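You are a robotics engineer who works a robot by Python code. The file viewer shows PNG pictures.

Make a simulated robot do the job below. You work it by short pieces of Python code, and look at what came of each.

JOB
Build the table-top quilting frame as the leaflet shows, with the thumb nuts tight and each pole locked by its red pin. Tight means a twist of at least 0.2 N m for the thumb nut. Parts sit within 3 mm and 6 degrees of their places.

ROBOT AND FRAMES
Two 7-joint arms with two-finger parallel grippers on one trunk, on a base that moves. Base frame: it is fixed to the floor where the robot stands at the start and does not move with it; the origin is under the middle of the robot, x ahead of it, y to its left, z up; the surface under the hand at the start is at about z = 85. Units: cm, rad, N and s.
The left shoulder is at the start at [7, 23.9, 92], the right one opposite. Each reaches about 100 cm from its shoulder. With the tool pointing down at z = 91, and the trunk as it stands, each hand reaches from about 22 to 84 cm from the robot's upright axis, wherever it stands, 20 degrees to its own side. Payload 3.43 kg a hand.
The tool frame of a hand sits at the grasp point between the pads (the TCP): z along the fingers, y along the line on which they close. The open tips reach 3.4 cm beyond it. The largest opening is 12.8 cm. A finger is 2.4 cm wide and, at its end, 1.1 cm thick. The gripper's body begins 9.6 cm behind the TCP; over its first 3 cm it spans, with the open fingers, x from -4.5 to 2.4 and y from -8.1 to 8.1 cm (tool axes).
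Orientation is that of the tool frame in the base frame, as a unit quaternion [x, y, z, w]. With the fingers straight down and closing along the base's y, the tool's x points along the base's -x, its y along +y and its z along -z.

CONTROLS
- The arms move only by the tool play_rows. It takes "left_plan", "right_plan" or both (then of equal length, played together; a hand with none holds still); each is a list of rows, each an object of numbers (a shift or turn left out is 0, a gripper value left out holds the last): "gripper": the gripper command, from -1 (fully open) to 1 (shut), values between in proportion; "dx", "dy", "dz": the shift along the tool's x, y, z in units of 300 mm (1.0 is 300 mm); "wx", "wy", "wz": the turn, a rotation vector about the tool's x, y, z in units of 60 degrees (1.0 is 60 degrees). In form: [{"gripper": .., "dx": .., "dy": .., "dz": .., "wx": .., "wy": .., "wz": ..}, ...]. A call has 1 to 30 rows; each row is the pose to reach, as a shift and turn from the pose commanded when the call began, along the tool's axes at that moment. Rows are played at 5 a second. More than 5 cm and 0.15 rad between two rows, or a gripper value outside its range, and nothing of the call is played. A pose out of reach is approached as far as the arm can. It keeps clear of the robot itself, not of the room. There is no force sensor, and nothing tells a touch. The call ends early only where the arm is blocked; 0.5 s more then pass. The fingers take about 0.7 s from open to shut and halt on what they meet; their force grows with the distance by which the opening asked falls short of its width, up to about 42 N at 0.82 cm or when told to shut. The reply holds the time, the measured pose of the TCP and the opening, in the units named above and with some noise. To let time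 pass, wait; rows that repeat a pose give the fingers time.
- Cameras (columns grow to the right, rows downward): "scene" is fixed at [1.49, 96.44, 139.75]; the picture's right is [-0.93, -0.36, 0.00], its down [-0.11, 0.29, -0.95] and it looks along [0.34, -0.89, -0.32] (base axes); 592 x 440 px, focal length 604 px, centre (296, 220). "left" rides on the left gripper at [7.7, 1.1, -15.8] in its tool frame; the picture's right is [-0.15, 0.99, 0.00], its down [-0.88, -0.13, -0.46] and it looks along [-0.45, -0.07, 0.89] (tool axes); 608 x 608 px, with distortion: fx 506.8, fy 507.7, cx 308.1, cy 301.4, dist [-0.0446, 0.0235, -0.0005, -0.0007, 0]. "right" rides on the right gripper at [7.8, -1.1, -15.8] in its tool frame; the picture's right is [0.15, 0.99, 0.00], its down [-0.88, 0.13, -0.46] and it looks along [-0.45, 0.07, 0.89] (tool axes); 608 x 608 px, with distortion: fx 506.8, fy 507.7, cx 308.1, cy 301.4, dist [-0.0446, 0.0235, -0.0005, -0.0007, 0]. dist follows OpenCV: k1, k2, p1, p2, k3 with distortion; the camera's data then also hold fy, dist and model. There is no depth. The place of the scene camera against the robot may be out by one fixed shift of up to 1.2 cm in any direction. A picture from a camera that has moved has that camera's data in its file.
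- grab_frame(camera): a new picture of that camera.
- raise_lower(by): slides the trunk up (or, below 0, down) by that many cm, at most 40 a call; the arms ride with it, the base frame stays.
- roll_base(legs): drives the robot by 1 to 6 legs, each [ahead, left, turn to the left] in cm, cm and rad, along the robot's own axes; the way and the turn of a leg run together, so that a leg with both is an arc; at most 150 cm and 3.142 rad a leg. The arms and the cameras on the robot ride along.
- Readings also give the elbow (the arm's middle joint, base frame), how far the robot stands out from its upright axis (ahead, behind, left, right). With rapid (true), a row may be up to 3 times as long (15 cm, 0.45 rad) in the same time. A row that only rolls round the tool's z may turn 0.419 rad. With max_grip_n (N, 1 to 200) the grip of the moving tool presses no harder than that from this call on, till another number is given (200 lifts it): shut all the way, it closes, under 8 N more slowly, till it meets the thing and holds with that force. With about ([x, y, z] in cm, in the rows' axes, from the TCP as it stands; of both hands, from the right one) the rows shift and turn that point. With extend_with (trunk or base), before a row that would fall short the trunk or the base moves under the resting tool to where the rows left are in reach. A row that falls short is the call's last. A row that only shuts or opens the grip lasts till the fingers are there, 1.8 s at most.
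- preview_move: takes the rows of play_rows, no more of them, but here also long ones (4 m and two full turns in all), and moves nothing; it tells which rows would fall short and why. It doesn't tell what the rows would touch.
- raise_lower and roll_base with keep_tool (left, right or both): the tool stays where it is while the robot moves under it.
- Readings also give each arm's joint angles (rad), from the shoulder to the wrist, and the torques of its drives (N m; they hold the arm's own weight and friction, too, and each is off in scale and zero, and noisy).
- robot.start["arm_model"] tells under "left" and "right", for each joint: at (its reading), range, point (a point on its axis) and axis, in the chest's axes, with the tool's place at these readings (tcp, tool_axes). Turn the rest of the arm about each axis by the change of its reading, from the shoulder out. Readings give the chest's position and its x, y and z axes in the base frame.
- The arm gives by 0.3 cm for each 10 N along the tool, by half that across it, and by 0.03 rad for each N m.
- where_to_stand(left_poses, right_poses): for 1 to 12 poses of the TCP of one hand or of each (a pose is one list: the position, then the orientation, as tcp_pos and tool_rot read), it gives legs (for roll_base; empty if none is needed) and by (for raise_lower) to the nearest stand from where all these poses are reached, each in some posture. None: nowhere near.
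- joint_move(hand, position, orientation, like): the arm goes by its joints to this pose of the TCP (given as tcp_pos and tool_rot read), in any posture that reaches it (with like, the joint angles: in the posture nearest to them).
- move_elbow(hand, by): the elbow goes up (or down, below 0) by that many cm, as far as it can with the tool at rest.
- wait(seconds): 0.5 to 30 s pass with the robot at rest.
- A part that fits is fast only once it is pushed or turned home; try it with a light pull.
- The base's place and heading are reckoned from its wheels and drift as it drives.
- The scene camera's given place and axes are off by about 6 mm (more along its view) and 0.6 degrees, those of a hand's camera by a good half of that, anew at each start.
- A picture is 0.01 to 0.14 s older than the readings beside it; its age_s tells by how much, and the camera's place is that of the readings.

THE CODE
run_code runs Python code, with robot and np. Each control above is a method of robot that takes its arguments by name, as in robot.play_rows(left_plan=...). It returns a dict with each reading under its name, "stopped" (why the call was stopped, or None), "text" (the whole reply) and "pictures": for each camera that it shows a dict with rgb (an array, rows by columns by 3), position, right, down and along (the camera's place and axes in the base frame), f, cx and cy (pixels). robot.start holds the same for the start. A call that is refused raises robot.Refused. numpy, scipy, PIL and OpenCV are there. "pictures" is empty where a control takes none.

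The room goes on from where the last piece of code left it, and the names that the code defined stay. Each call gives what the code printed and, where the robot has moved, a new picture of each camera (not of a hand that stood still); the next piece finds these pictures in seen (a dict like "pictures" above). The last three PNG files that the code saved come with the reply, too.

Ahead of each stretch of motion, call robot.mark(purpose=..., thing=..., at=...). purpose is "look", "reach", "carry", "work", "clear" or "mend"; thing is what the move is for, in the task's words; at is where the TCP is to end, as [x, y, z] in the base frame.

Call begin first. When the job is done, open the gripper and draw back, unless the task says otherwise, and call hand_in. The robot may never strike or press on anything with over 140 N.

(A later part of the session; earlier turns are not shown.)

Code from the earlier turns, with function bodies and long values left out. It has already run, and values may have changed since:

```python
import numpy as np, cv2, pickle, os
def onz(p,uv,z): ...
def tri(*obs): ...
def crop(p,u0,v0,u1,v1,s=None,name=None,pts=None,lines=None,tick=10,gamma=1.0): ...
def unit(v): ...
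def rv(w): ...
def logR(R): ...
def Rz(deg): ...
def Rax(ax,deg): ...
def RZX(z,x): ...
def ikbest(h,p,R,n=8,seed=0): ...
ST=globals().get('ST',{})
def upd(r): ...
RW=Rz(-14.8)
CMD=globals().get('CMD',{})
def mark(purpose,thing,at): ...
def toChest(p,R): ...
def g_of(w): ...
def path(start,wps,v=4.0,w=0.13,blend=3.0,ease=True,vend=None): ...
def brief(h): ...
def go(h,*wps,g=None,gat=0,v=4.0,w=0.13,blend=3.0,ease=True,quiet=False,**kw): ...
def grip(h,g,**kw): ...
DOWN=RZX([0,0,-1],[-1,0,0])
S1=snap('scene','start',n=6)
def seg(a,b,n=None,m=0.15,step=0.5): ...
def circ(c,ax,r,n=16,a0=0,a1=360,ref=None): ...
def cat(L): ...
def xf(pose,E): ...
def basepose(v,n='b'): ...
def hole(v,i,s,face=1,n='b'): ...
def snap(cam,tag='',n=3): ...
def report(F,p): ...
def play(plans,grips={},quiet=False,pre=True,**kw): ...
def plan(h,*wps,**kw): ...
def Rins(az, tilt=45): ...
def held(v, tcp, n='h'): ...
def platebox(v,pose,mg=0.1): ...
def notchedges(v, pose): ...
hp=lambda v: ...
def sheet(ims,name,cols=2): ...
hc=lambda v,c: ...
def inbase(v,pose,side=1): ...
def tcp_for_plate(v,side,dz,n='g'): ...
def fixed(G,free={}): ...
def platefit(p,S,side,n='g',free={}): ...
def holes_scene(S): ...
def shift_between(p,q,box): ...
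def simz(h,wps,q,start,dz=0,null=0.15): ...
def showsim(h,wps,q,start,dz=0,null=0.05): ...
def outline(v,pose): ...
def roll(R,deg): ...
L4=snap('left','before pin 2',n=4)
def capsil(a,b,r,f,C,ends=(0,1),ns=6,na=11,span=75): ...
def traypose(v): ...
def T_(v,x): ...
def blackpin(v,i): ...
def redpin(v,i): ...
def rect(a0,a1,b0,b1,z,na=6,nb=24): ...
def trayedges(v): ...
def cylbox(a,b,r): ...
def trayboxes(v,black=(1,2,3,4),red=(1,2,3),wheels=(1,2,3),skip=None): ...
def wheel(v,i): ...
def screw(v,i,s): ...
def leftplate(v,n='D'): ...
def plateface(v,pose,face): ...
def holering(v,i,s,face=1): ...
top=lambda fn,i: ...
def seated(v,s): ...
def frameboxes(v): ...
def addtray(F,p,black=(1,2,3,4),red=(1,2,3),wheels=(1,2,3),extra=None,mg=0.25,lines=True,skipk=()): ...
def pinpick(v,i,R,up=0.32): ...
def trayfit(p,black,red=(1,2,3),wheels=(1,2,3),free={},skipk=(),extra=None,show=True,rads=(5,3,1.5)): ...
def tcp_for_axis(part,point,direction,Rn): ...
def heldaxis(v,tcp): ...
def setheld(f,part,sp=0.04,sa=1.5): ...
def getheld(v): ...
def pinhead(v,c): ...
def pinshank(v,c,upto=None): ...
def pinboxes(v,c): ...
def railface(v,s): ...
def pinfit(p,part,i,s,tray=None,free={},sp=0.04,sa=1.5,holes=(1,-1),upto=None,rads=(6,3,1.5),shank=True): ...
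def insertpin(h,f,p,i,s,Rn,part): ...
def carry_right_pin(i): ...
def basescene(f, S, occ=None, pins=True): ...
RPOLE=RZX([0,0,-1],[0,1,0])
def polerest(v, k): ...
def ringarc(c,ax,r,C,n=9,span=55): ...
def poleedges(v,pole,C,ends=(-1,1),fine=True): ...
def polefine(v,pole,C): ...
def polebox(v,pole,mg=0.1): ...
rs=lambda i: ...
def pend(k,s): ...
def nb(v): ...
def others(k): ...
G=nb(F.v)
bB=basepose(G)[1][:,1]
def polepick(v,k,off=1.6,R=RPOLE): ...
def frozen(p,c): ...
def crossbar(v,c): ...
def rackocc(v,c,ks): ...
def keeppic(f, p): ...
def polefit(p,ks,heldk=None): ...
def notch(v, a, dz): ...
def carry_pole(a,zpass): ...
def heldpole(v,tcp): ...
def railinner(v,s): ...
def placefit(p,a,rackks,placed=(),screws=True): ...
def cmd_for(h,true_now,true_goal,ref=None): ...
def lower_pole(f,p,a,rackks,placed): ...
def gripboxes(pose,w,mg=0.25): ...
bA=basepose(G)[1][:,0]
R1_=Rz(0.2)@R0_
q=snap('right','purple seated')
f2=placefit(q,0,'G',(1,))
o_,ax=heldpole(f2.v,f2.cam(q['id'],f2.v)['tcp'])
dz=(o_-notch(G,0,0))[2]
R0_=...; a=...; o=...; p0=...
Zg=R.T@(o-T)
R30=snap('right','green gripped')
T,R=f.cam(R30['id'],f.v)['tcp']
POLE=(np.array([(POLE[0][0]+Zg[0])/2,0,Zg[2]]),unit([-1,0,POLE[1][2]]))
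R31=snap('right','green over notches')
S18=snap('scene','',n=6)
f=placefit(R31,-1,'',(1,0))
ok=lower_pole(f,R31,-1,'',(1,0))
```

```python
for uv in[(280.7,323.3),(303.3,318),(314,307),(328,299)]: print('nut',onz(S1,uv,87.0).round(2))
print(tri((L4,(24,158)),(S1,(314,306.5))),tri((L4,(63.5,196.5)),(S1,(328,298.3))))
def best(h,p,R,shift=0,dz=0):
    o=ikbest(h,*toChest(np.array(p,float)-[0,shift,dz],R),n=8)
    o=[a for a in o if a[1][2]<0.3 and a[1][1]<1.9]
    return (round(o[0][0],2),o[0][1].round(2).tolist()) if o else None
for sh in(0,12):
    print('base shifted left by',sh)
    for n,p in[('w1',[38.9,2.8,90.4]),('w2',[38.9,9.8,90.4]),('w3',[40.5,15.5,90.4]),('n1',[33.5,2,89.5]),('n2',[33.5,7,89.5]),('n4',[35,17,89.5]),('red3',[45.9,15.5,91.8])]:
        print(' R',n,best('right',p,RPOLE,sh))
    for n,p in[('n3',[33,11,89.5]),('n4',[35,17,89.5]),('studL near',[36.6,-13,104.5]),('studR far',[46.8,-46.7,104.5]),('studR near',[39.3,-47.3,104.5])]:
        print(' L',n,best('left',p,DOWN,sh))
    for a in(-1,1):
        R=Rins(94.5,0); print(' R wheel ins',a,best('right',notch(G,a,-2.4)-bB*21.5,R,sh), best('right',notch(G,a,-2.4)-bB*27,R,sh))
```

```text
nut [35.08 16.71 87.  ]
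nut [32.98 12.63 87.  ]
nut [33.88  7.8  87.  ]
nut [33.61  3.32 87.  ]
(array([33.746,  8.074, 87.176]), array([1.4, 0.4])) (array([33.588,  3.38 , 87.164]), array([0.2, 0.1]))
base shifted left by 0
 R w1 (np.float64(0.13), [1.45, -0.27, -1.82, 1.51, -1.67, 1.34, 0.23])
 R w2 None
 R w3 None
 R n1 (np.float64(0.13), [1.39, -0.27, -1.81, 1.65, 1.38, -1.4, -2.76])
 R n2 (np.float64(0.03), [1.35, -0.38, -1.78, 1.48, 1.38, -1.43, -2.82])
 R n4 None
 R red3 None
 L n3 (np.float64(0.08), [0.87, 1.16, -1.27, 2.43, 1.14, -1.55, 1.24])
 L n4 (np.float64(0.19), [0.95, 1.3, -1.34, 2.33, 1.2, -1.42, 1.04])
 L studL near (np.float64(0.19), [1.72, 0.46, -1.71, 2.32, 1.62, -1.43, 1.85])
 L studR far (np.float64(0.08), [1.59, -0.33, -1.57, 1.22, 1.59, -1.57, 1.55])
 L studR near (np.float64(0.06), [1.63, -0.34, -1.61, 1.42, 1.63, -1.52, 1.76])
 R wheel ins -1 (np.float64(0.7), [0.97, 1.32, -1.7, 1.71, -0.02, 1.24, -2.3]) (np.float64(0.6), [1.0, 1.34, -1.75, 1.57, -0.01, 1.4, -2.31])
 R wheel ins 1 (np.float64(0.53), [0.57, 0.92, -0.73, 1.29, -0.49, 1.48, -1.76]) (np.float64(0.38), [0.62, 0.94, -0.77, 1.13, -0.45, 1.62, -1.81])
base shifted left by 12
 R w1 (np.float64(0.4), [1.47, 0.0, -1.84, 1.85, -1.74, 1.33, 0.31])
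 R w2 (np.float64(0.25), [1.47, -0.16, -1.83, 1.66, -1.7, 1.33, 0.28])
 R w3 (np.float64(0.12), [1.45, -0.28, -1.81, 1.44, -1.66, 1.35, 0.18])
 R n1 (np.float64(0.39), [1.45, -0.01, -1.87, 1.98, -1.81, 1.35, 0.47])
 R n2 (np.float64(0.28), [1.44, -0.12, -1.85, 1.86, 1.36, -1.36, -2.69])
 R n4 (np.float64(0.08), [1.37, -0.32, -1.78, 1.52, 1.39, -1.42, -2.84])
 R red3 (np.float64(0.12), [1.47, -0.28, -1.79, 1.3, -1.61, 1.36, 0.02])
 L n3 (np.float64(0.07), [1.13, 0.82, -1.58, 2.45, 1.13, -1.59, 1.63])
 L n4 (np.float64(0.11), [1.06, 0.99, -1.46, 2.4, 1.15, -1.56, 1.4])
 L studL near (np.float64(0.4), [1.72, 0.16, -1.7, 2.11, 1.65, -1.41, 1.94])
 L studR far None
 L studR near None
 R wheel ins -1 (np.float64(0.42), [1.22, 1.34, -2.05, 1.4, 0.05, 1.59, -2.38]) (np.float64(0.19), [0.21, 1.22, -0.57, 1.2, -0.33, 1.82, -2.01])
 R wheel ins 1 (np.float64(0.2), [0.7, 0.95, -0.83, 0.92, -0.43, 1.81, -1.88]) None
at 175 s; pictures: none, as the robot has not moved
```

```python
p0,R0_=CMD['right']; p0=p0+[0,0,0.3]
mark('clear','green pole',p0+[0,0,9])
play({'right':[(p0,R0_)]*2},{'right':[g_of(4.4)]},quiet=True)
go('right',(p0+[0,0,10],R0_),v=3.3)
mark('reach','wheel',[38.9,2.8,90.4])
b0=np.array(ST['robot x, y, heading'])
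r=upd(robot.roll_base(legs=[[0,7,0]])); b1=np.array(ST['robot x, y, heading']); print(b0,b1,r['stopped'])
d=RW.T@np.r_[b1[:2]-b0[:2],0]; dR=Rz(np.degrees(b1[2]-b0[2])); c0=RW.T@np.r_[b0[:2],0]
for h in CMD: CMD[h]=(c0+d+dR@(CMD[h][0]-c0),dR@CMD[h][1]); brief(h)
go('right',([38,-6,109.5],RPOLE),([38.9,2.8,104],RPOLE),v=3.5,blend=2)
R32=snap('right','above wheel 1',n=4); S19=snap('scene','poles in',n=8)
crop(R32,0,0,608,460,s=3,name='a.png',tick=20)
```

```text
right t=177.1 tcp [ 34.17 -28.76 109.55] err [-0.06 -0.09 -0.05] [-0.03  0.1  -0.06] width 4.39 q [ 1.79  0.49 -1.59  2.4  -1.39  1.49  0.25] stopped None
[ -8.78 -18.41  -0.26] [ -7.1   -11.84   -0.256] None
left t=179.1 tcp [ 37.98  39.98 114.19] err [0.24 0.03 0.19] [-0.16 -0.02 -0.38] width 3.64 q [ 1.14  1.52 -0.81  2.03 -1.44  1.87 -1.04] stopped None
right t=179.1 tcp [ 34.3  -21.53 109.59] err [ 0.09  0.2  -0.01] [ 0.06  0.04 -0.29] width 4.39 q [ 1.79  0.49 -1.59  2.4  -1.39  1.49  0.25] stopped None
right t=181.4 tcp [ 39.18   2.95 104.06] err [0.28 0.15 0.06] [-0.3  -0.2   0.01] width 4.39 q [ 1.68 -0.09 -1.66  1.79 -1.49  1.45  0.3 ] stopped None
at 181 s; pictures: scene, right, left, a.png
```

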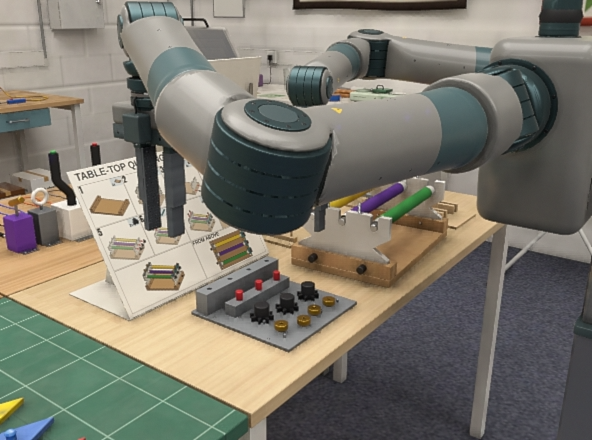

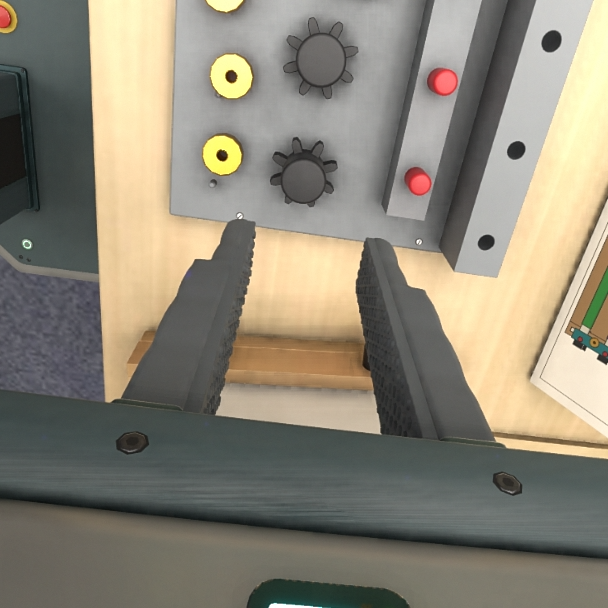

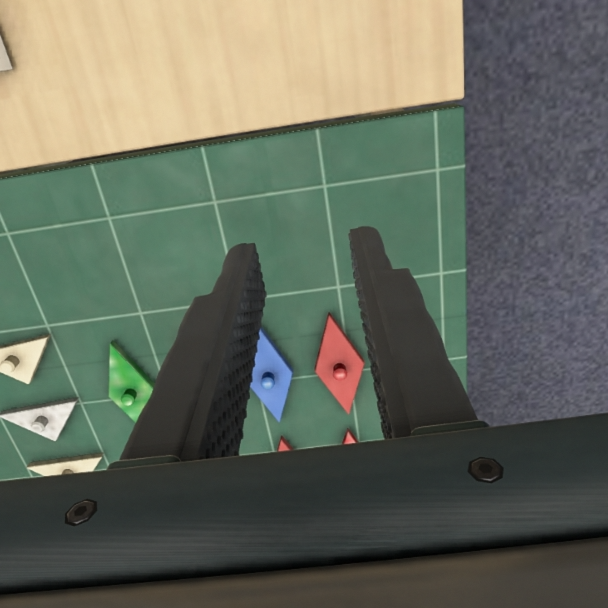

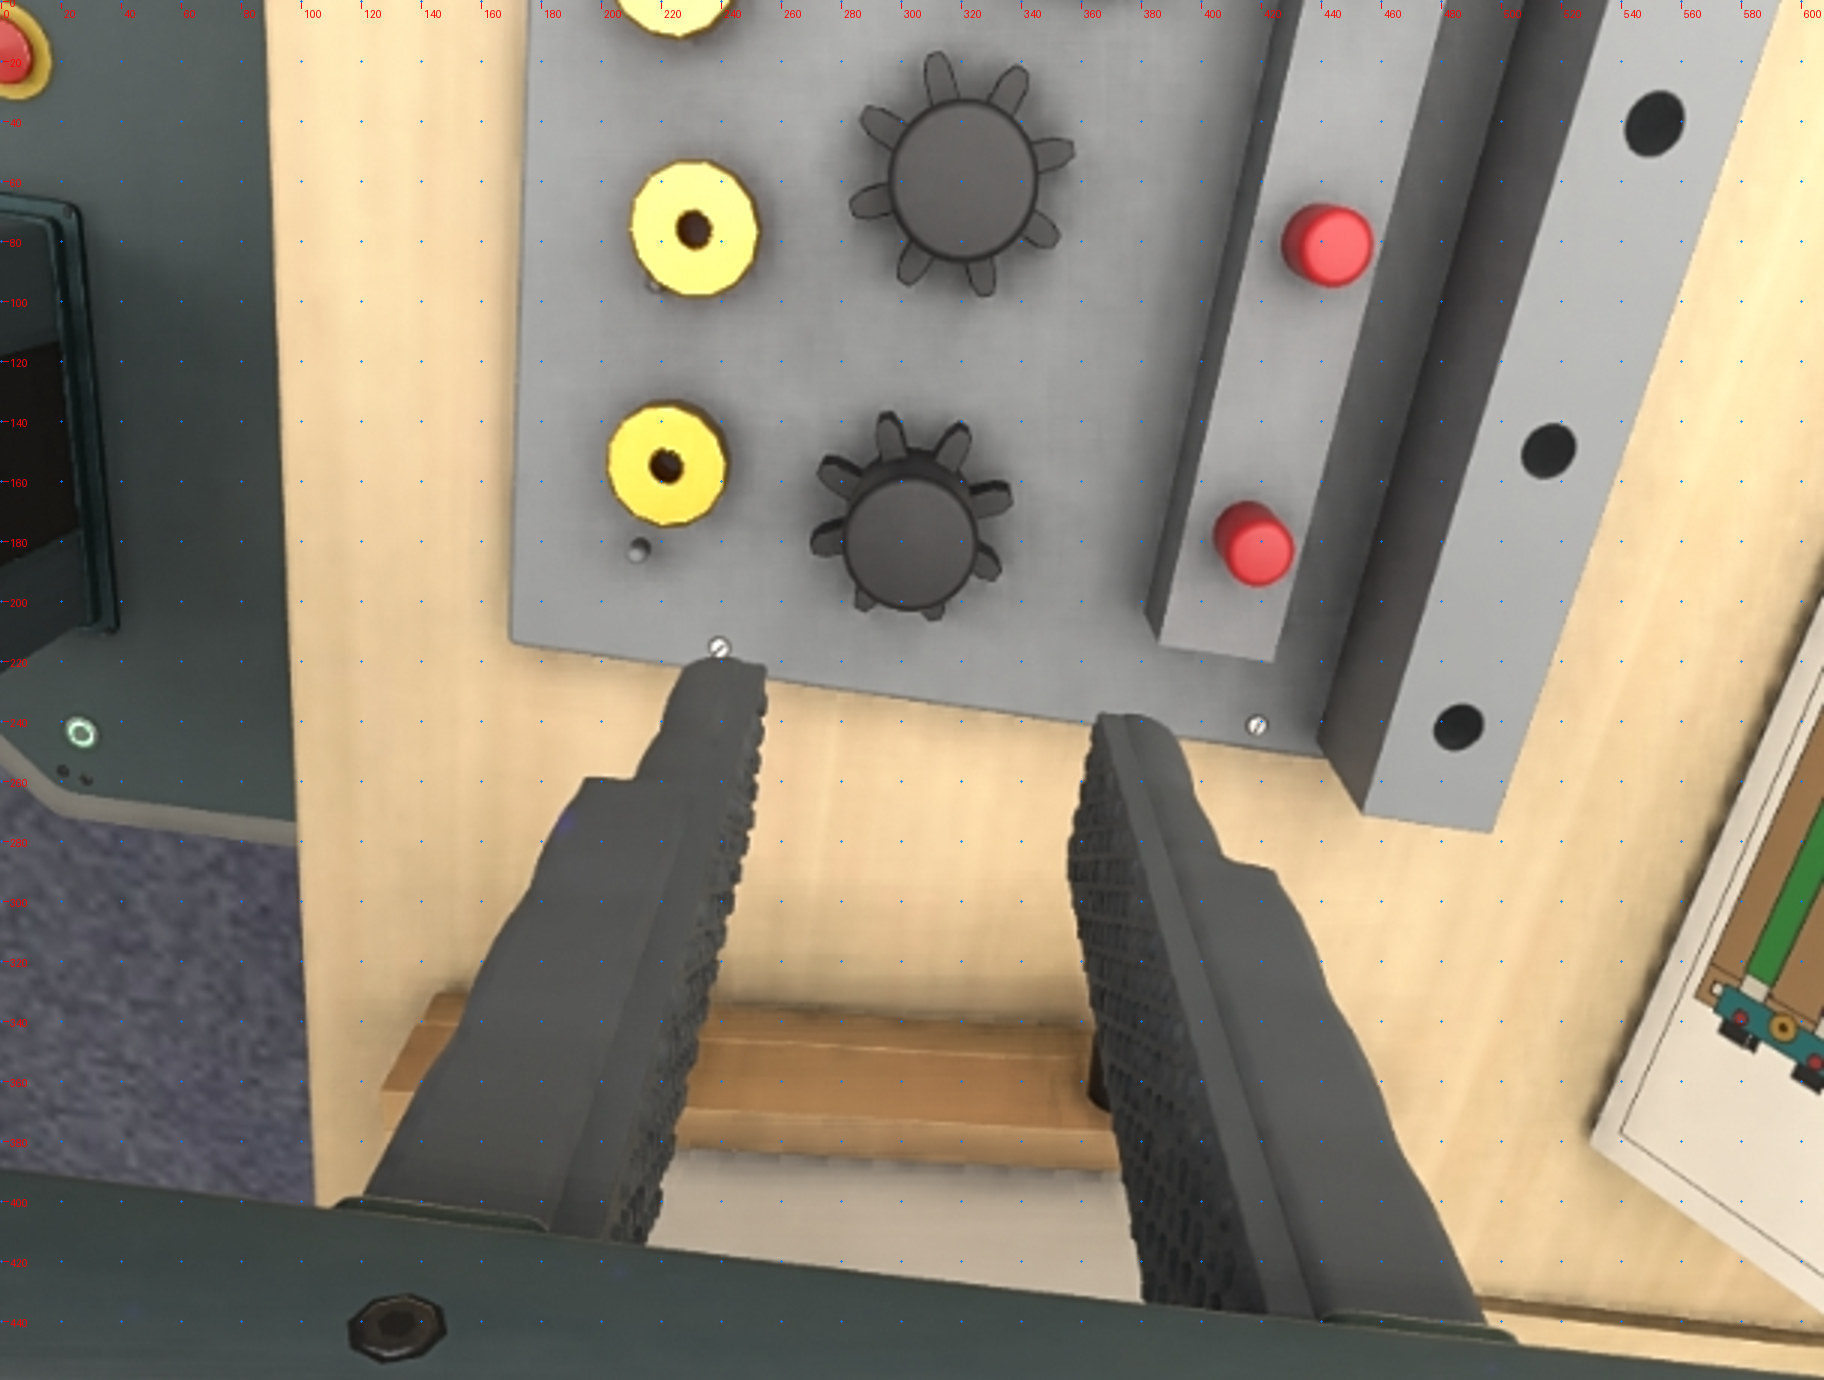

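```python
lib13 = r'''
def teeth(v,pose,z,r0=1.65,r1=2.0,n=3,tip=True):
    E=[]
    for k in range(8):
        R=Rz(22.5+45*k)
        for s in(-1,1): E.append(seg(R@[r0,s*v['tw'],z],R@[r1,s*v['tw'],z],n,0.01))
        if tip: E.append(seg(R@[v['tr'],-0.05,z],R@[v['tr'],0.05,z],2,0.01))
    return xf(pose,cat(E))
def wheelpose(v,i): return np.array([v[f'w{i}u'],v[f'w{i}v'],v['tz']]),Rz(v[f'w{i}p'])
def hubocc(v,pose,C,X):
    # is X hidden behind the hub?
    p,R=pose; c=(C-p)@R; x=(X-p)@R; t=np.linspace(0.6,0.995,80)[:,None,None]; Q=c+(x-c)*t
    return ((np.hypot(Q[...,0],Q[...,1])<v['wr']+0.08)&(Q[...,2]<v['wh'])&(Q[...,2]>0)).any(0)
def visteeth(v,pose,C,z):
    X,T=teeth(v,pose,z); h=hubocc(v,pose,C,X); X=X.copy(); X[h]=C-(X[h]-C); return X,T
def nutpose(v,i): return np.array([v[f'n{i}u'],v[f'n{i}v'],v['tz']])
def pinholes(v,c,ks=(1,2,3,4)): return cat([circ(blackpin(v,i)[0],[0,0,1],v['khr'],12) for i in ks])
'''
open('lib13.py','w').write(lib13); exec(lib13)
G.update(tw=0.28,tr=2.4,gt=1.0,w1p=0,w2p=0,w3p=0,khr=0.48,nr=1.3,nh=1.5,nhr=0.33,n1u=33.6,n1v=3.4,n2u=33.8,n2v=8.05,n3u=33,n3v=12.6,n4u=35.1,n4v=16.7)
def trayfit2(p,red=(1,2,3),wheels=(1,2,3),free={},st=0.12,rads=(5,3,1.5),nuts=(),fitw=(),extra=None):
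    f=fixed(G,free); f.pic(p,st=st,sr=0.003); addtray(f,p,(),red,wheels,extra=extra)
    f.edges(p,pinholes,extra,sig=0.6,along=0.5)
    for i in fitw:
        f.edges(p,lambda v,c,i=i:capsil(wheel(v,i)[0],wheel(v,i)[1],v['wr'],0.15,c['position'],ends=(1,),ns=0,span=85,na=15),sig=0.7,along=0.7)
        f.edges(p,lambda v,c,i=i:visteeth(v,wheelpose(v,i),c['position'],v['gt']),sig=0.8,along=0.5)
    for i in nuts:
        f.edges(p,lambda v,c,i=i:cat([circ(nutpose(v,i)+[0,0,v['nh']],[0,0,1],v['nr'],24),circ(nutpose(v,i)+[0,0,v['nh']],[0,0,1],v['nhr'],10)]),sig=0.8,along=0.5)
    f.solve(rads=rads); report(f,p); return f
f=trayfit2(R32,st=0.4,rads=(8,4,2),free=dict(khr=.1))
for i,uv in[(1,(303,181)),(2,(321,59.5))]: X=onz(f.cam(R32['id'],f.v),uv,G['tz']+G['wh']); G[f'w{i}u'],G[f'w{i}v']=X[:2]; print(X)
for i,uv in[(1,(221.7,154.7)),(2,(231,76))]: X=onz(f.cam(R32['id'],f.v),uv,G['tz']+G['nh']); G[f'n{i}u'],G[f'n{i}v']=X[:2]; print(X)
f=trayfit2(R32,st=0.4,rads=(8,3,2,1.2),fitw=(1,2),nuts=(1,2),free=dict(khr=.1,w1u=.1,w1v=.1,w2u=.1,w2v=.1,w1p=5,w2p=5,tw=.05,tr=.1,gt=.15,wr=.05,n1u=.1,n1v=.1,n2u=.1,n2v=.1,nr=.1,nhr=.05))
f.draw(R32,(160,0,520,290),5).save('a.png')
```

```text
edges: 76:109/109 0.12 76:34/34 0.19 76:34/34 0.16 76:0/0 0.00 76:36/36 0.06
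khr=0.528(0.006)
   pic 76 [ 0.1   0.03 -0.04] [-0.05  0.03 -0.03];
  pic 76 read - fit: [0.02 0.07 0.05] [-0.07 -0.08  0.02]
  pic 76 cam - fit: [-0.06 -0.12  0.11] [ 0.14 -0.02  0.04]
  pic 76 cmd - fit: [-0.26 -0.08 -0.01] [0.23 0.13 0.02]
[38.918  2.857 88.739]
[38.948  9.839 88.739]
[33.578  3.384 87.173]
[33.801  8.114 87.173]
edges: 76:109/109 0.12 76:34/34 0.19 76:34/34 0.16 76:0/0 0.00 76:36/36 0.07 76:14/15 0.06 76:39/48 0.29 76:15/15 0.08 76:60/60 0.12 76:34/34 0.14 76:34/34 0.11
wr=1.430(0.011)  w1u=38.919(0.013)  w1v=2.825(0.021)  w2u=38.944(0.011)  w2v=9.783(0.011)  tw=0.313(0.006)  tr=2.315(0.011)  gt=0.953(0.091)  w1p=-0.095(0.417)  w2p=-0.190(0.230)  khr=0.528(0.006)  nr=1.224(0.007)  nhr=0.363(0.011)  n1u=33.578(0.015)  n1v=3.367(0.017)  n2u=33.801(0.014)  n2v=8.104(0.016)
   pic 76 [ 0.09  0.03 -0.05] [-0.03  0.   -0.02];
  pic 76 read - fit: [0.03 0.07 0.05] [-0.08 -0.05  0.02]
  pic 76 cam - fit: [-0.05 -0.12  0.12] [0.12 0.   0.03]
  pic 76 cmd - fit: [-0.25 -0.07 -0.01] [0.22 0.15 0.01]
at 181 s; pictures: a.png
```

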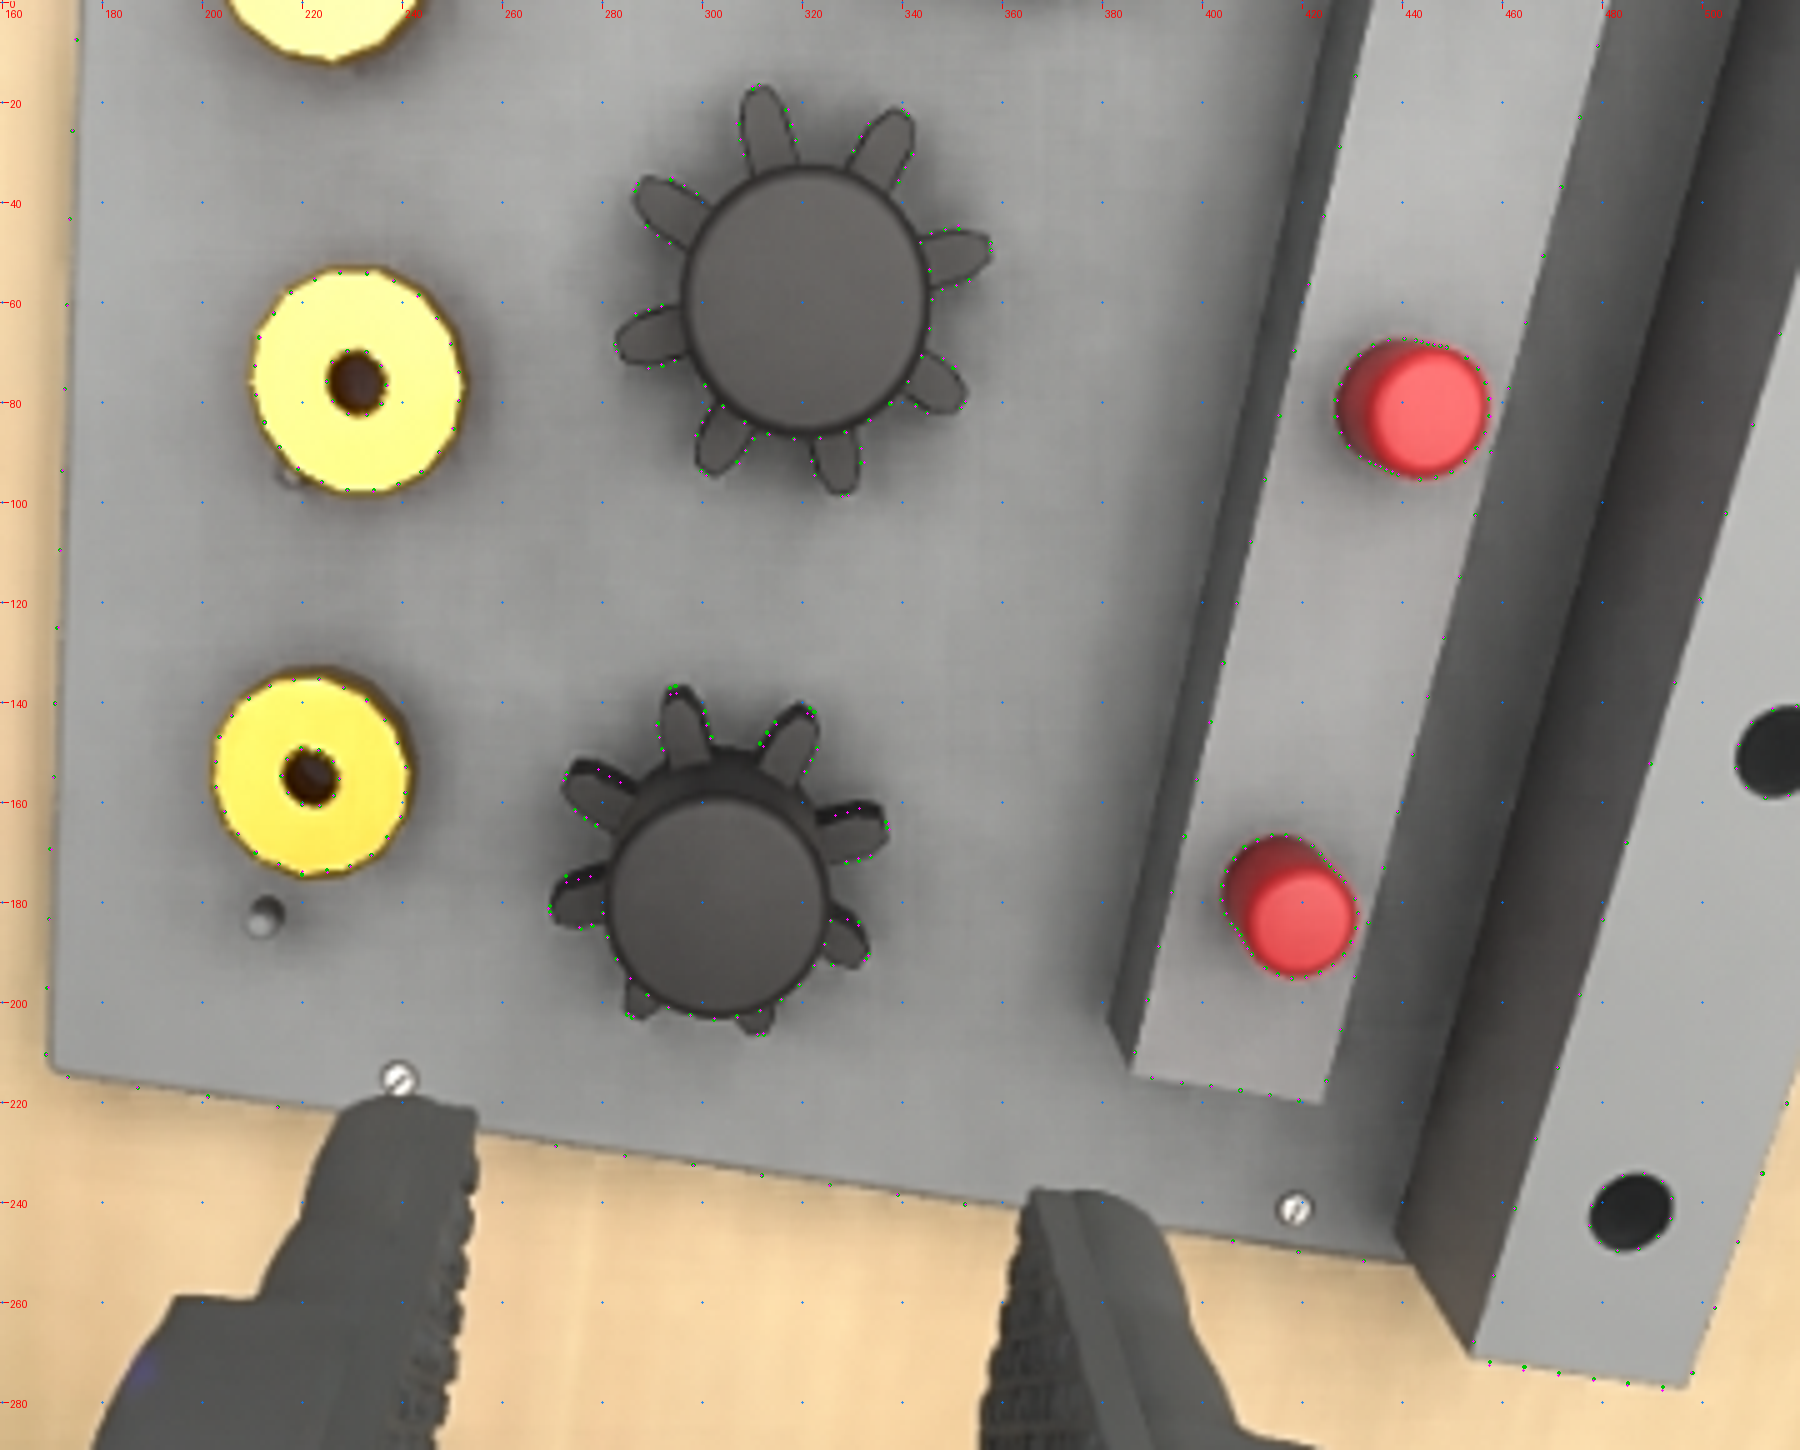

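```python
for k in('wr','w1u','w1v','w2u','w2v','tw','tr','gt','w1p','w2p','khr','nr','nhr','n1u','n1v','n2u','n2v'): G[k]=f.v[k]
now=f.cam(R32['id'],f.v)['tcp']
CMD['right']=(CMD['right'][0]+[0.17,0.05,0],Rax([1,0,0],-0.1)@CMD['right'][1]); CMD['left']=(CMD['left'][0]+[0.2,0.03,0.1],Rz(-0.23)@CMD['left'][1])
def wheelpick(v,i,R=RPOLE): return wheelpose(v,i)[0]+[0,0,v['gt']+0.24+3.38],R
goal=cmd_for('right',now,wheelpick(G,1))
go('right',goal,v=2.6)
R33=snap('right','at wheel 1')
f=trayfit2(R33,fitw=(1,2))
T,R=f.cam(R33['id'],f.v)['tcp']; print('wheel face in tool',R.T@(wheelpose(G,1)[0]-T),R.T@[0,0,-1])
f.draw(R33,(100,0,608,440),3).save('a.png')
```

```text
right t=183.4 tcp [38.89  2.84 90.13] err [ 0.05  0.03 -0.11] [ 0.02  0.03 -0.08] width 4.39 q [ 1.49 -0.11 -1.86  1.73 -1.7   1.31  0.3 ] stopped None
edges: 78:66/66 0.36 78:34/34 0.33 78:34/34 0.30 78:0/0 0.00 78:7/7 0.30 78:15/15 0.09 78:21/34 0.73 78:14/15 0.22 78:55/55 0.43

   pic 78 [0.07 0.03 0.02] [-0.01  0.12  0.03];
  pic 78 read - fit: [-0.04  0.01 -0.07] [-0.   -0.17 -0.02]
  pic 78 cam - fit: [-0.11 -0.1  -0.01] [ 0.05 -0.02 -0.08]
  pic 78 cmd - fit: [-0.09 -0.03  0.04] [-0.03 -0.2   0.05]
wheel face in tool [-0.015  0.023  4.529] [-0.003  0.006  1.   ]
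at 183 s; pictures: scene, right, a.png
```

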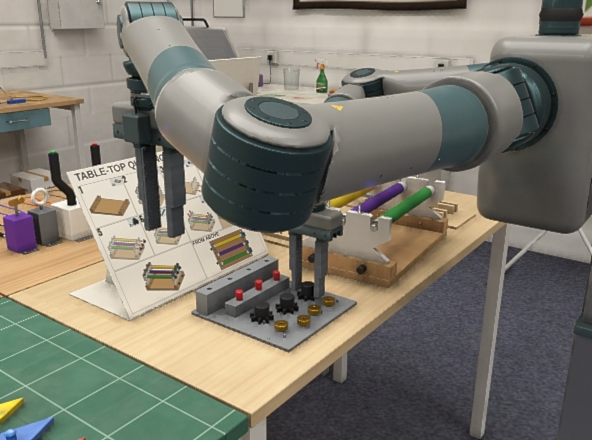

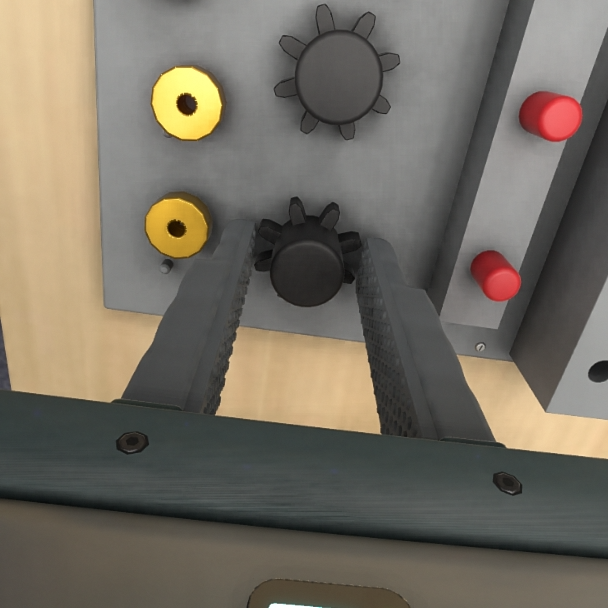

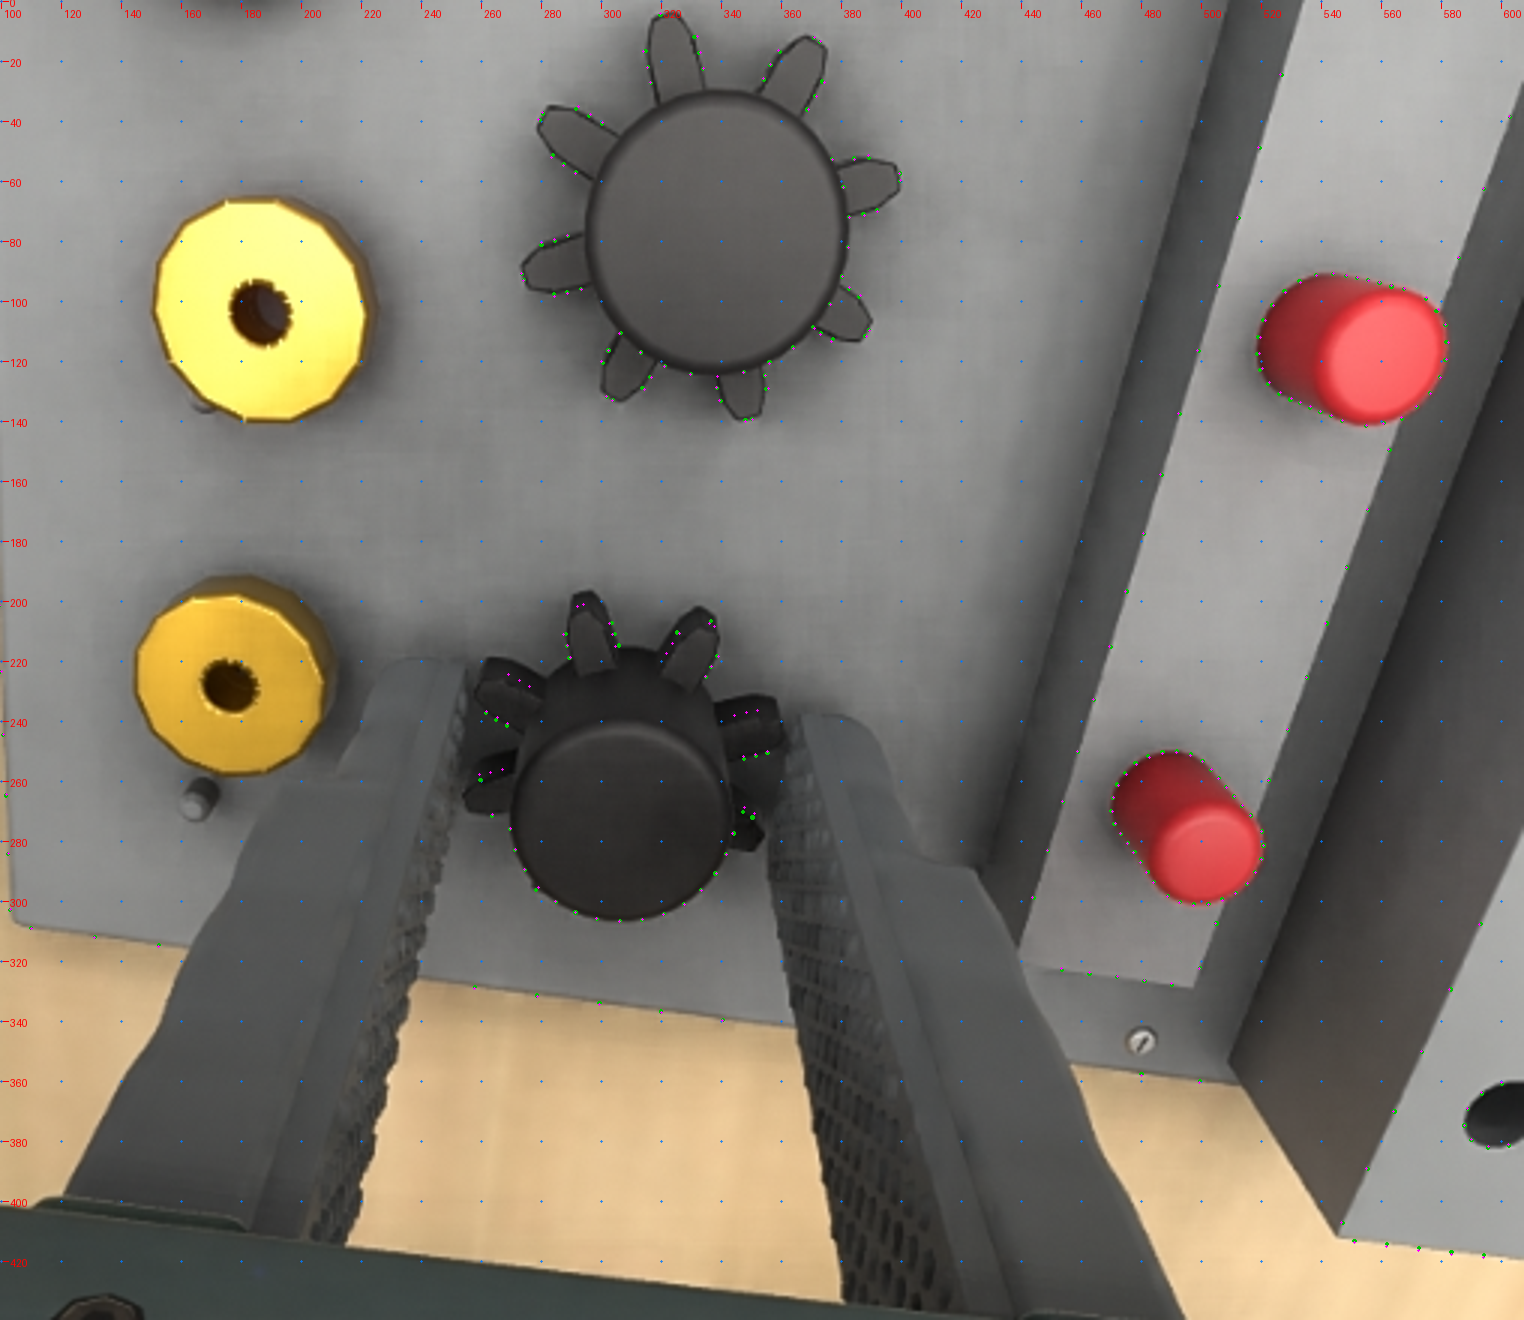

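```python
WH=(R.T@(wheelpose(G,1)[0]-T),R.T@[0,0,-1.]); WH[0][1]=0; WH=(WH[0],unit([WH[1][0],0,1]))
grip('right',1.0)
R34=snap('right','wheel 1 gripped')
RWI=Rins(G['byaw']+90,0)
def stub(v,a,d=0): return notch(v,a,v.get('Zp',-2.42))-basepose(v)[1][:,1]*(v['oT']+d)
def carry_wheel(a,stand,Rn,via=None):
    T,R=tcp_for_axis(WH,stub(G,a,stand),bB,Rn); p0,R0_=CMD['right']; mark('carry','wheel',T+bB*(stand+1.6))
    A=plan('right',(p0+[0,0,2.5],R0_),v=1.3,ease=False)
    if via is None:
        w=logR(R0_.T@R); Rm=lambda t:R0_@rv(w*t); mids=[Rm(0.08),Rm(0.55)]
    else: mids=via
    far=min(T[1],-58.5)
    B=path(A[-1][:2],[(p0+[0,-1,14],R0_),([p0[0],-6,111],mids[0]),([T[0],-42,111],mids[1]),([T[0]+0.2,far,106],R),([T[0]+0.15*(far<T[1]),far,T[2]+1.0*(far<T[1])],R)]+([(T,R)] if far<T[1] else []),v=4.2,w=0.13,blend=2.2)
    full=A+B; X=np.array([p+R_@WH[0] for p,R_,_ in full]); Pb,Rb_=basepose(G); xb=(X-Pb)@Rb_
    over=(xb[:,1]<21)&(xb[:,1]>-19.8); print('lowest over the frame',X[over,2].min()-2.4,'rows',len(full))
    play({'right':full})
carry_wheel(-1,6.0,RWI)
R35=snap('right','wheel before green stub',n=4)
crop(R35,0,0,608,460,s=3,name='a.png',tick=20)
```

```text
right t=184.1 tcp [38.74  2.75 90.31] err [-0.09 -0.06  0.07] [-0.03 -0.22 -0.17] width 2.78 q [ 1.49 -0.11 -1.86  1.74 -1.7   1.31  0.3 ] stopped None
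lowest over the frame 104.18142957065777 rows 25
right t=190.4 tcp [ 36.36 -60.25  97.42] err [-0.3   0.14 -0.12] [-0.03  0.01 -0.2 ] width 2.78 q [ 0.9   1.35 -1.61  1.29 -0.04  1.69 -2.29] stopped None
at 190 s; pictures: scene, right, a.png
```

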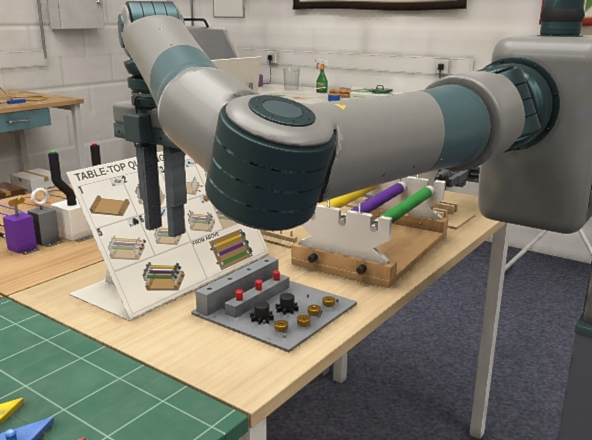

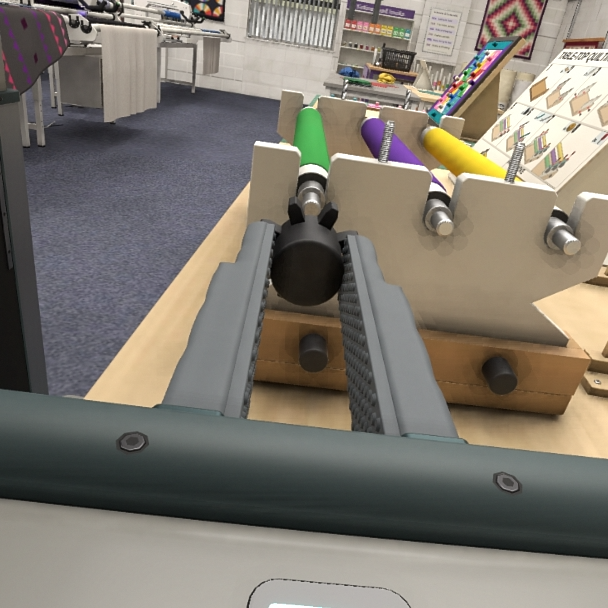

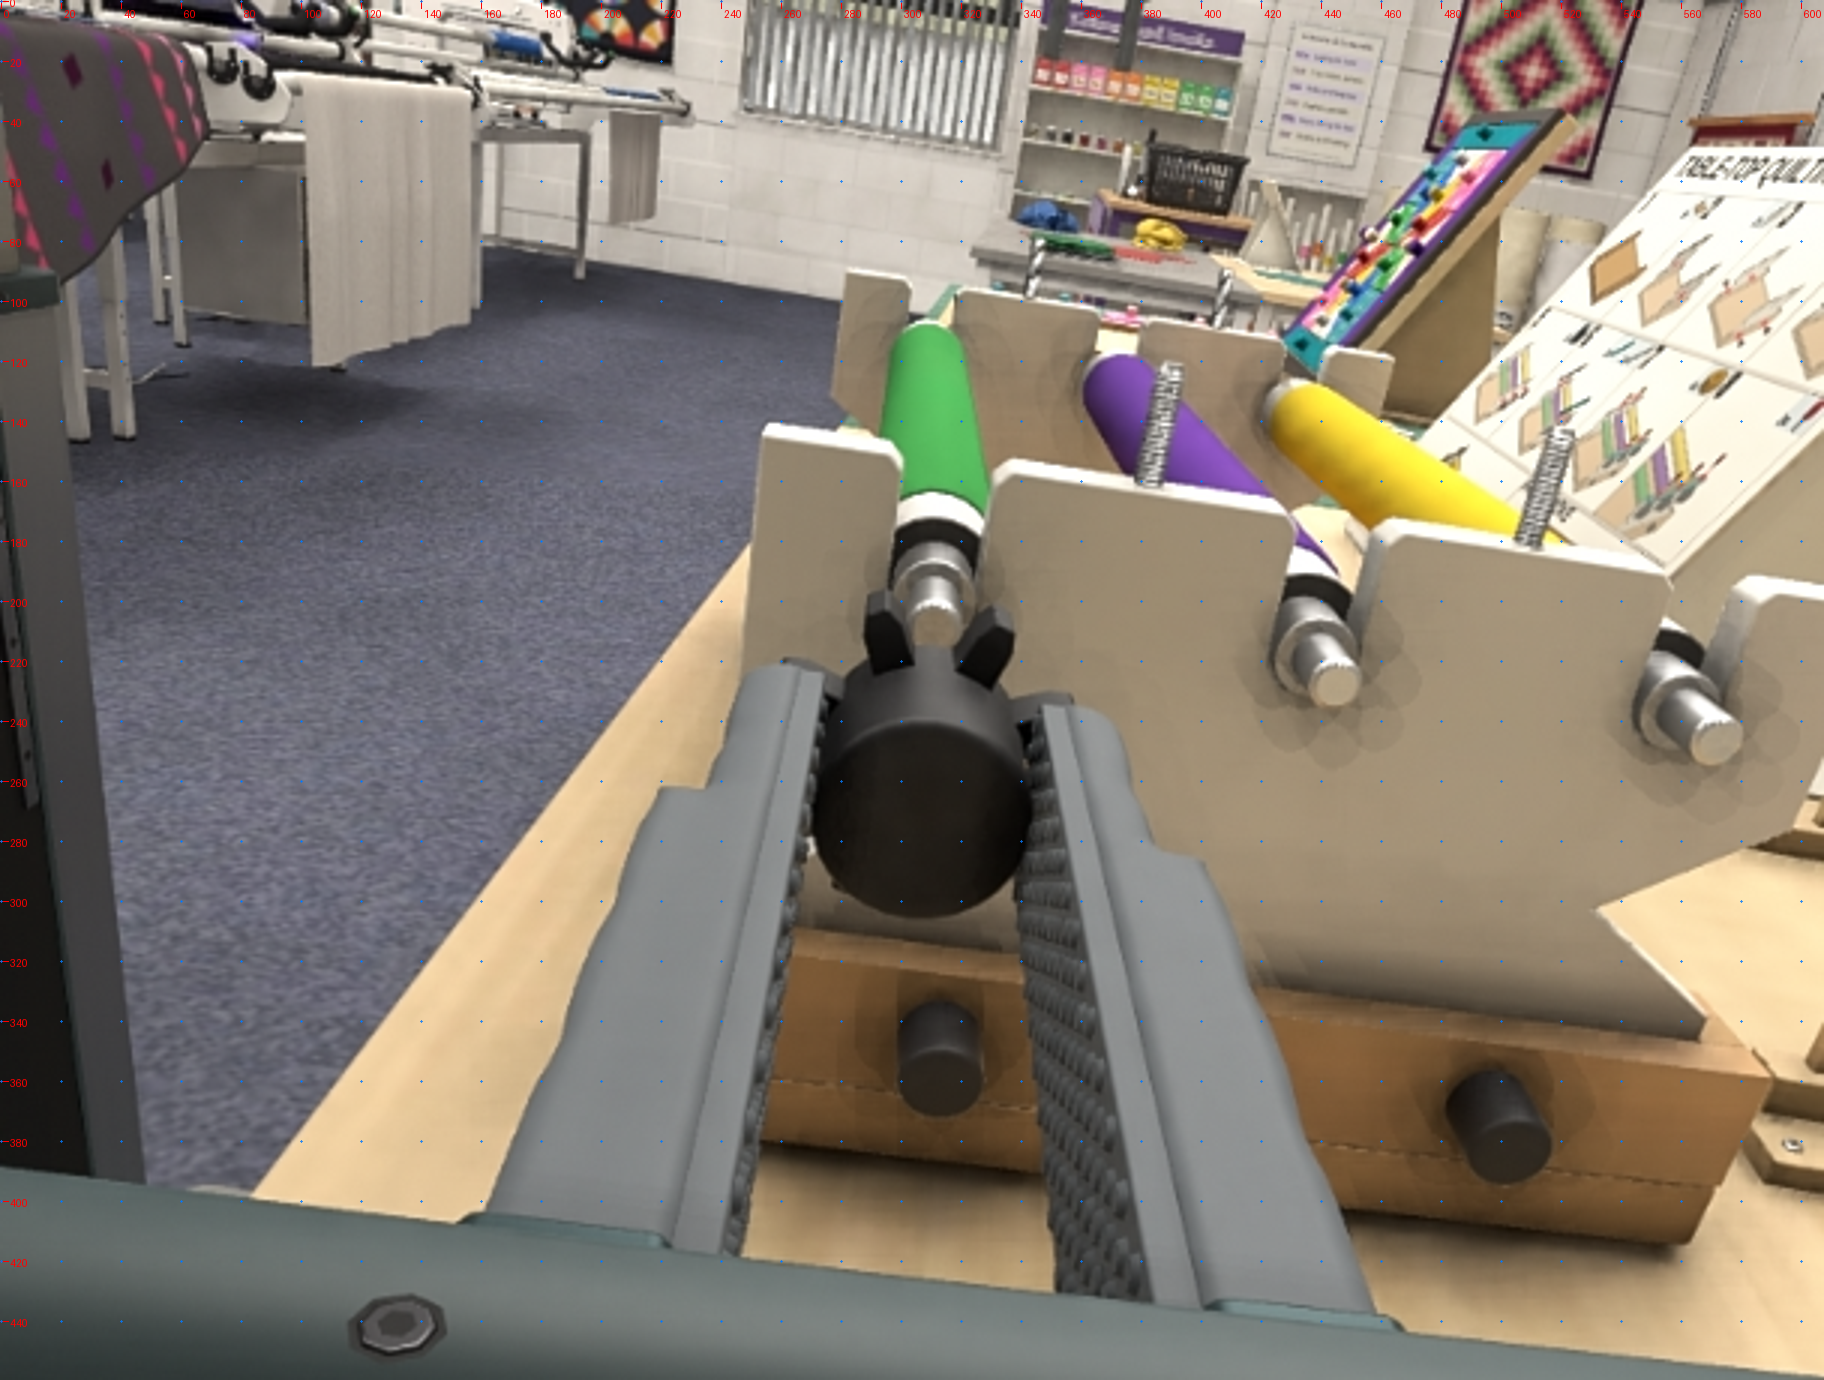

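```python
lib14 = r'''
def outerface(v,s):
    t=s*0.59; l=v['Lp']/2; d=v['Dn']; E=[]
    for k in(-1,1):
        E+=[seg([k*l,t,0],[k*l,t,-v['z1']],10,0.4),seg([k*l,t,-v['z1']],[k*v['aw'],t,-v['z2']],10,0.3)]
        E+=[seg([k*1.25,-t,0],[k*3.2,-t,0],5),seg([k*4.3,-t,0],[k*(d-1.25),-t,0],5),seg([k*(d+1.25),-t,0],[k*l,-t,0],5)]
    return xf(seated(v,s),cat(E))
def fartop(v,s):
    t=s*0.59; l=v['Lp']/2; d=v['Dn']; E=[]
    for k in(-1,1): E+=[seg([k*1.25,t,0],[k*3.2,t,0],4),seg([k*4.3,t,0],[k*(d-1.25),t,0],4),seg([k*(d+1.25),t,0],[k*l,t,0],4)]
    return xf(seated(v,s),cat(E))
def stubc(v,a):
    P,R=basepose(v); n='S%d'%(a+1); return P+R@[a*v['Dn']+v[n+'a'],v[n+'b']-v['oT'],v['H']+v['Up']+v[n+'z']]
def stubedges(v,c,a):
    b=basepose(v)[1][:,1]; e=stubc(v,a); return capsil(e+b*1.3,e,v['ort'],0.1,c['position'],ends=(1,),ns=4,na=11,span=85)
def pinheads(v,c,s):
    b=basepose(v)[1][:,1]*s
    return cat([capsil(hole(v,i,s),hole(v,i,s)+b*1.82,v['kr'],0.15,c['position'],ns=3,na=9) for i in(-1,1)])
def heldwheel(v,tcp):
    T,R=tcp; o,a=heldaxis(v,tcp); return o,a
def wheelboxes(v,c):
    o,a=heldaxis(v,c['tcp']); R=RZX(a,c['tcp'][1][:,0]); return [((o,R),[-1.6,-1.6,-3.2],[1.6,1.6,0.1]),((o,R),[-2.4,0.35,-1.1],[2.4,2.4,0.1]),((o,R),[-2.4,-2.4,-1.1],[2.4,-0.35,0.1])]
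def hubedges(v,c):
    o,a=heldaxis(v,c['tcp']); C=c['position']
    return cat([capsil(o,o-a*v['wh'],v['wr'],0.15,C,ends=(1,),ns=0,na=15,span=60),capsil(o,o-a*v['wh'],v['wr']+v['wg'],0.05,C,ends=(0,),ns=0,na=5,span=9)])
def sidefit(p,a,part,stubs=(-1,0,1),mounted=(),free={},sp=0.03,rads=(5,3,1.5),S=None,st=0.12,quiet=False):
    f=fixed(G,free); f.pic(p,st=st,sr=0.003); setheld(f,part,sp,0.3)
    mb=lambda v,c:[((stubc(v,k),basepose(v)[1]),[-2.5,-1.7,-2.5],[2.5,1.7,2.5]) for k in mounted]
    occ=lambda v,c:wheelboxes(v,c)+mb(v,c)
    f.edges(p,hubedges,sig=0.8,along=0.7,mg=0.05)
    f.edges(p,lambda v,c:outerface(v,-1),occ,sig=0.6,thr=4); f.edges(p,lambda v,c:fartop(v,1),lambda v,c:[platebox(v,seated(v,-1))]+occ(v,c),sig=1.0)
    f.edges(p,lambda v,c:railface(v,-1),occ,sig=0.7,thr=3); f.edges(p,lambda v,c:pinheads(v,c,-1),occ,sig=0.8,along=0.5)
    for k in stubs: f.edges(p,lambda v,c,k=k:stubedges(v,c,k),occ,sig=0.6,along=0.5)
    if S is not None: basescene(f,S,lambda v,c:[((np.array([17,42,125.]),np.eye(3)),[-12,-40,-9],[12,9,9])])
    f.solve(rads=rads); report(f,p)
    o,ax=heldaxis(f.v,f.cam(p['id'],f.v)['tcp']); Rb=basepose(f.v)[1]
    print('wheel face against the stub end',Rb.T@(o-stubc(f.v,a)),'axis',Rb.T@ax); return f
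'''
open('lib14.py','w').write(lib14); exec(lib14)
G.update(z1=4.5,z2=7.1,aw=7.5,wg=0.0)
for k in range(3): G.update({f'S{k}a':0.02,f'S{k}b':0,f'S{k}z':-2.45})
fr=dict(z1=.3,z2=.3,aw=.3,wg=.05,Dn=.05,Ca=.05,Cr=.3); fr.update({f'S{k}{a}':s for k in range(3) for a,s in(('a',.05),('b',.07),('z',.15))})
f=sidefit(R35,-1,WH,free=fr,rads=(6,4,2,1.5))
f.draw(R35,(220,60,608,440),4).save('a.png')
```

```text
edges: 80:20/20 0.17 80:47/48 0.19 80:24/24 0.11 80:41/42 0.31 80:47/48 0.70 80:5/7 0.97 80:19/19 0.34 80:19/19 0.14
Dn=7.499(0.033)  Ca=0.073(0.019)  Cr=0.292(0.291)  z1=4.689(0.044)  z2=7.078(0.172)  aw=7.485(0.249)  wg=-0.036(0.019)  S0a=0.046(0.035)  S0b=0.000(0.069)  S0z=-2.382(0.061)  S1a=0.017(0.027)  S1b=0.002(0.063)  S1z=-2.555(0.024)  S2a=0.045(0.039)  S2b=-0.034(0.057)  S2z=-2.582(0.022)  qx=0.007(0.018)  qy=-0.004(0.026)  qz=4.543(0.027)  qb=-0.271(0.282)  qg=0.065(0.572)
   pic 80 [-0.04  0.08 -0.03] [ 0.06 -0.11 -0.24];
  pic 80 read - fit: [-0.04 -0.   -0.03] [-0.12  0.09  0.24]
  pic 80 cam - fit: [-0.14 -0.14  0.04] [0.05 0.15 0.16]
  pic 80 cmd - fit: [ 0.26 -0.14  0.09] [-0.09  0.08  0.44]
wheel face against the stub end [-0.238 -5.817 -0.101] axis [ 0.009  1.    -0.001]
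at 190 s; pictures: a.png
```

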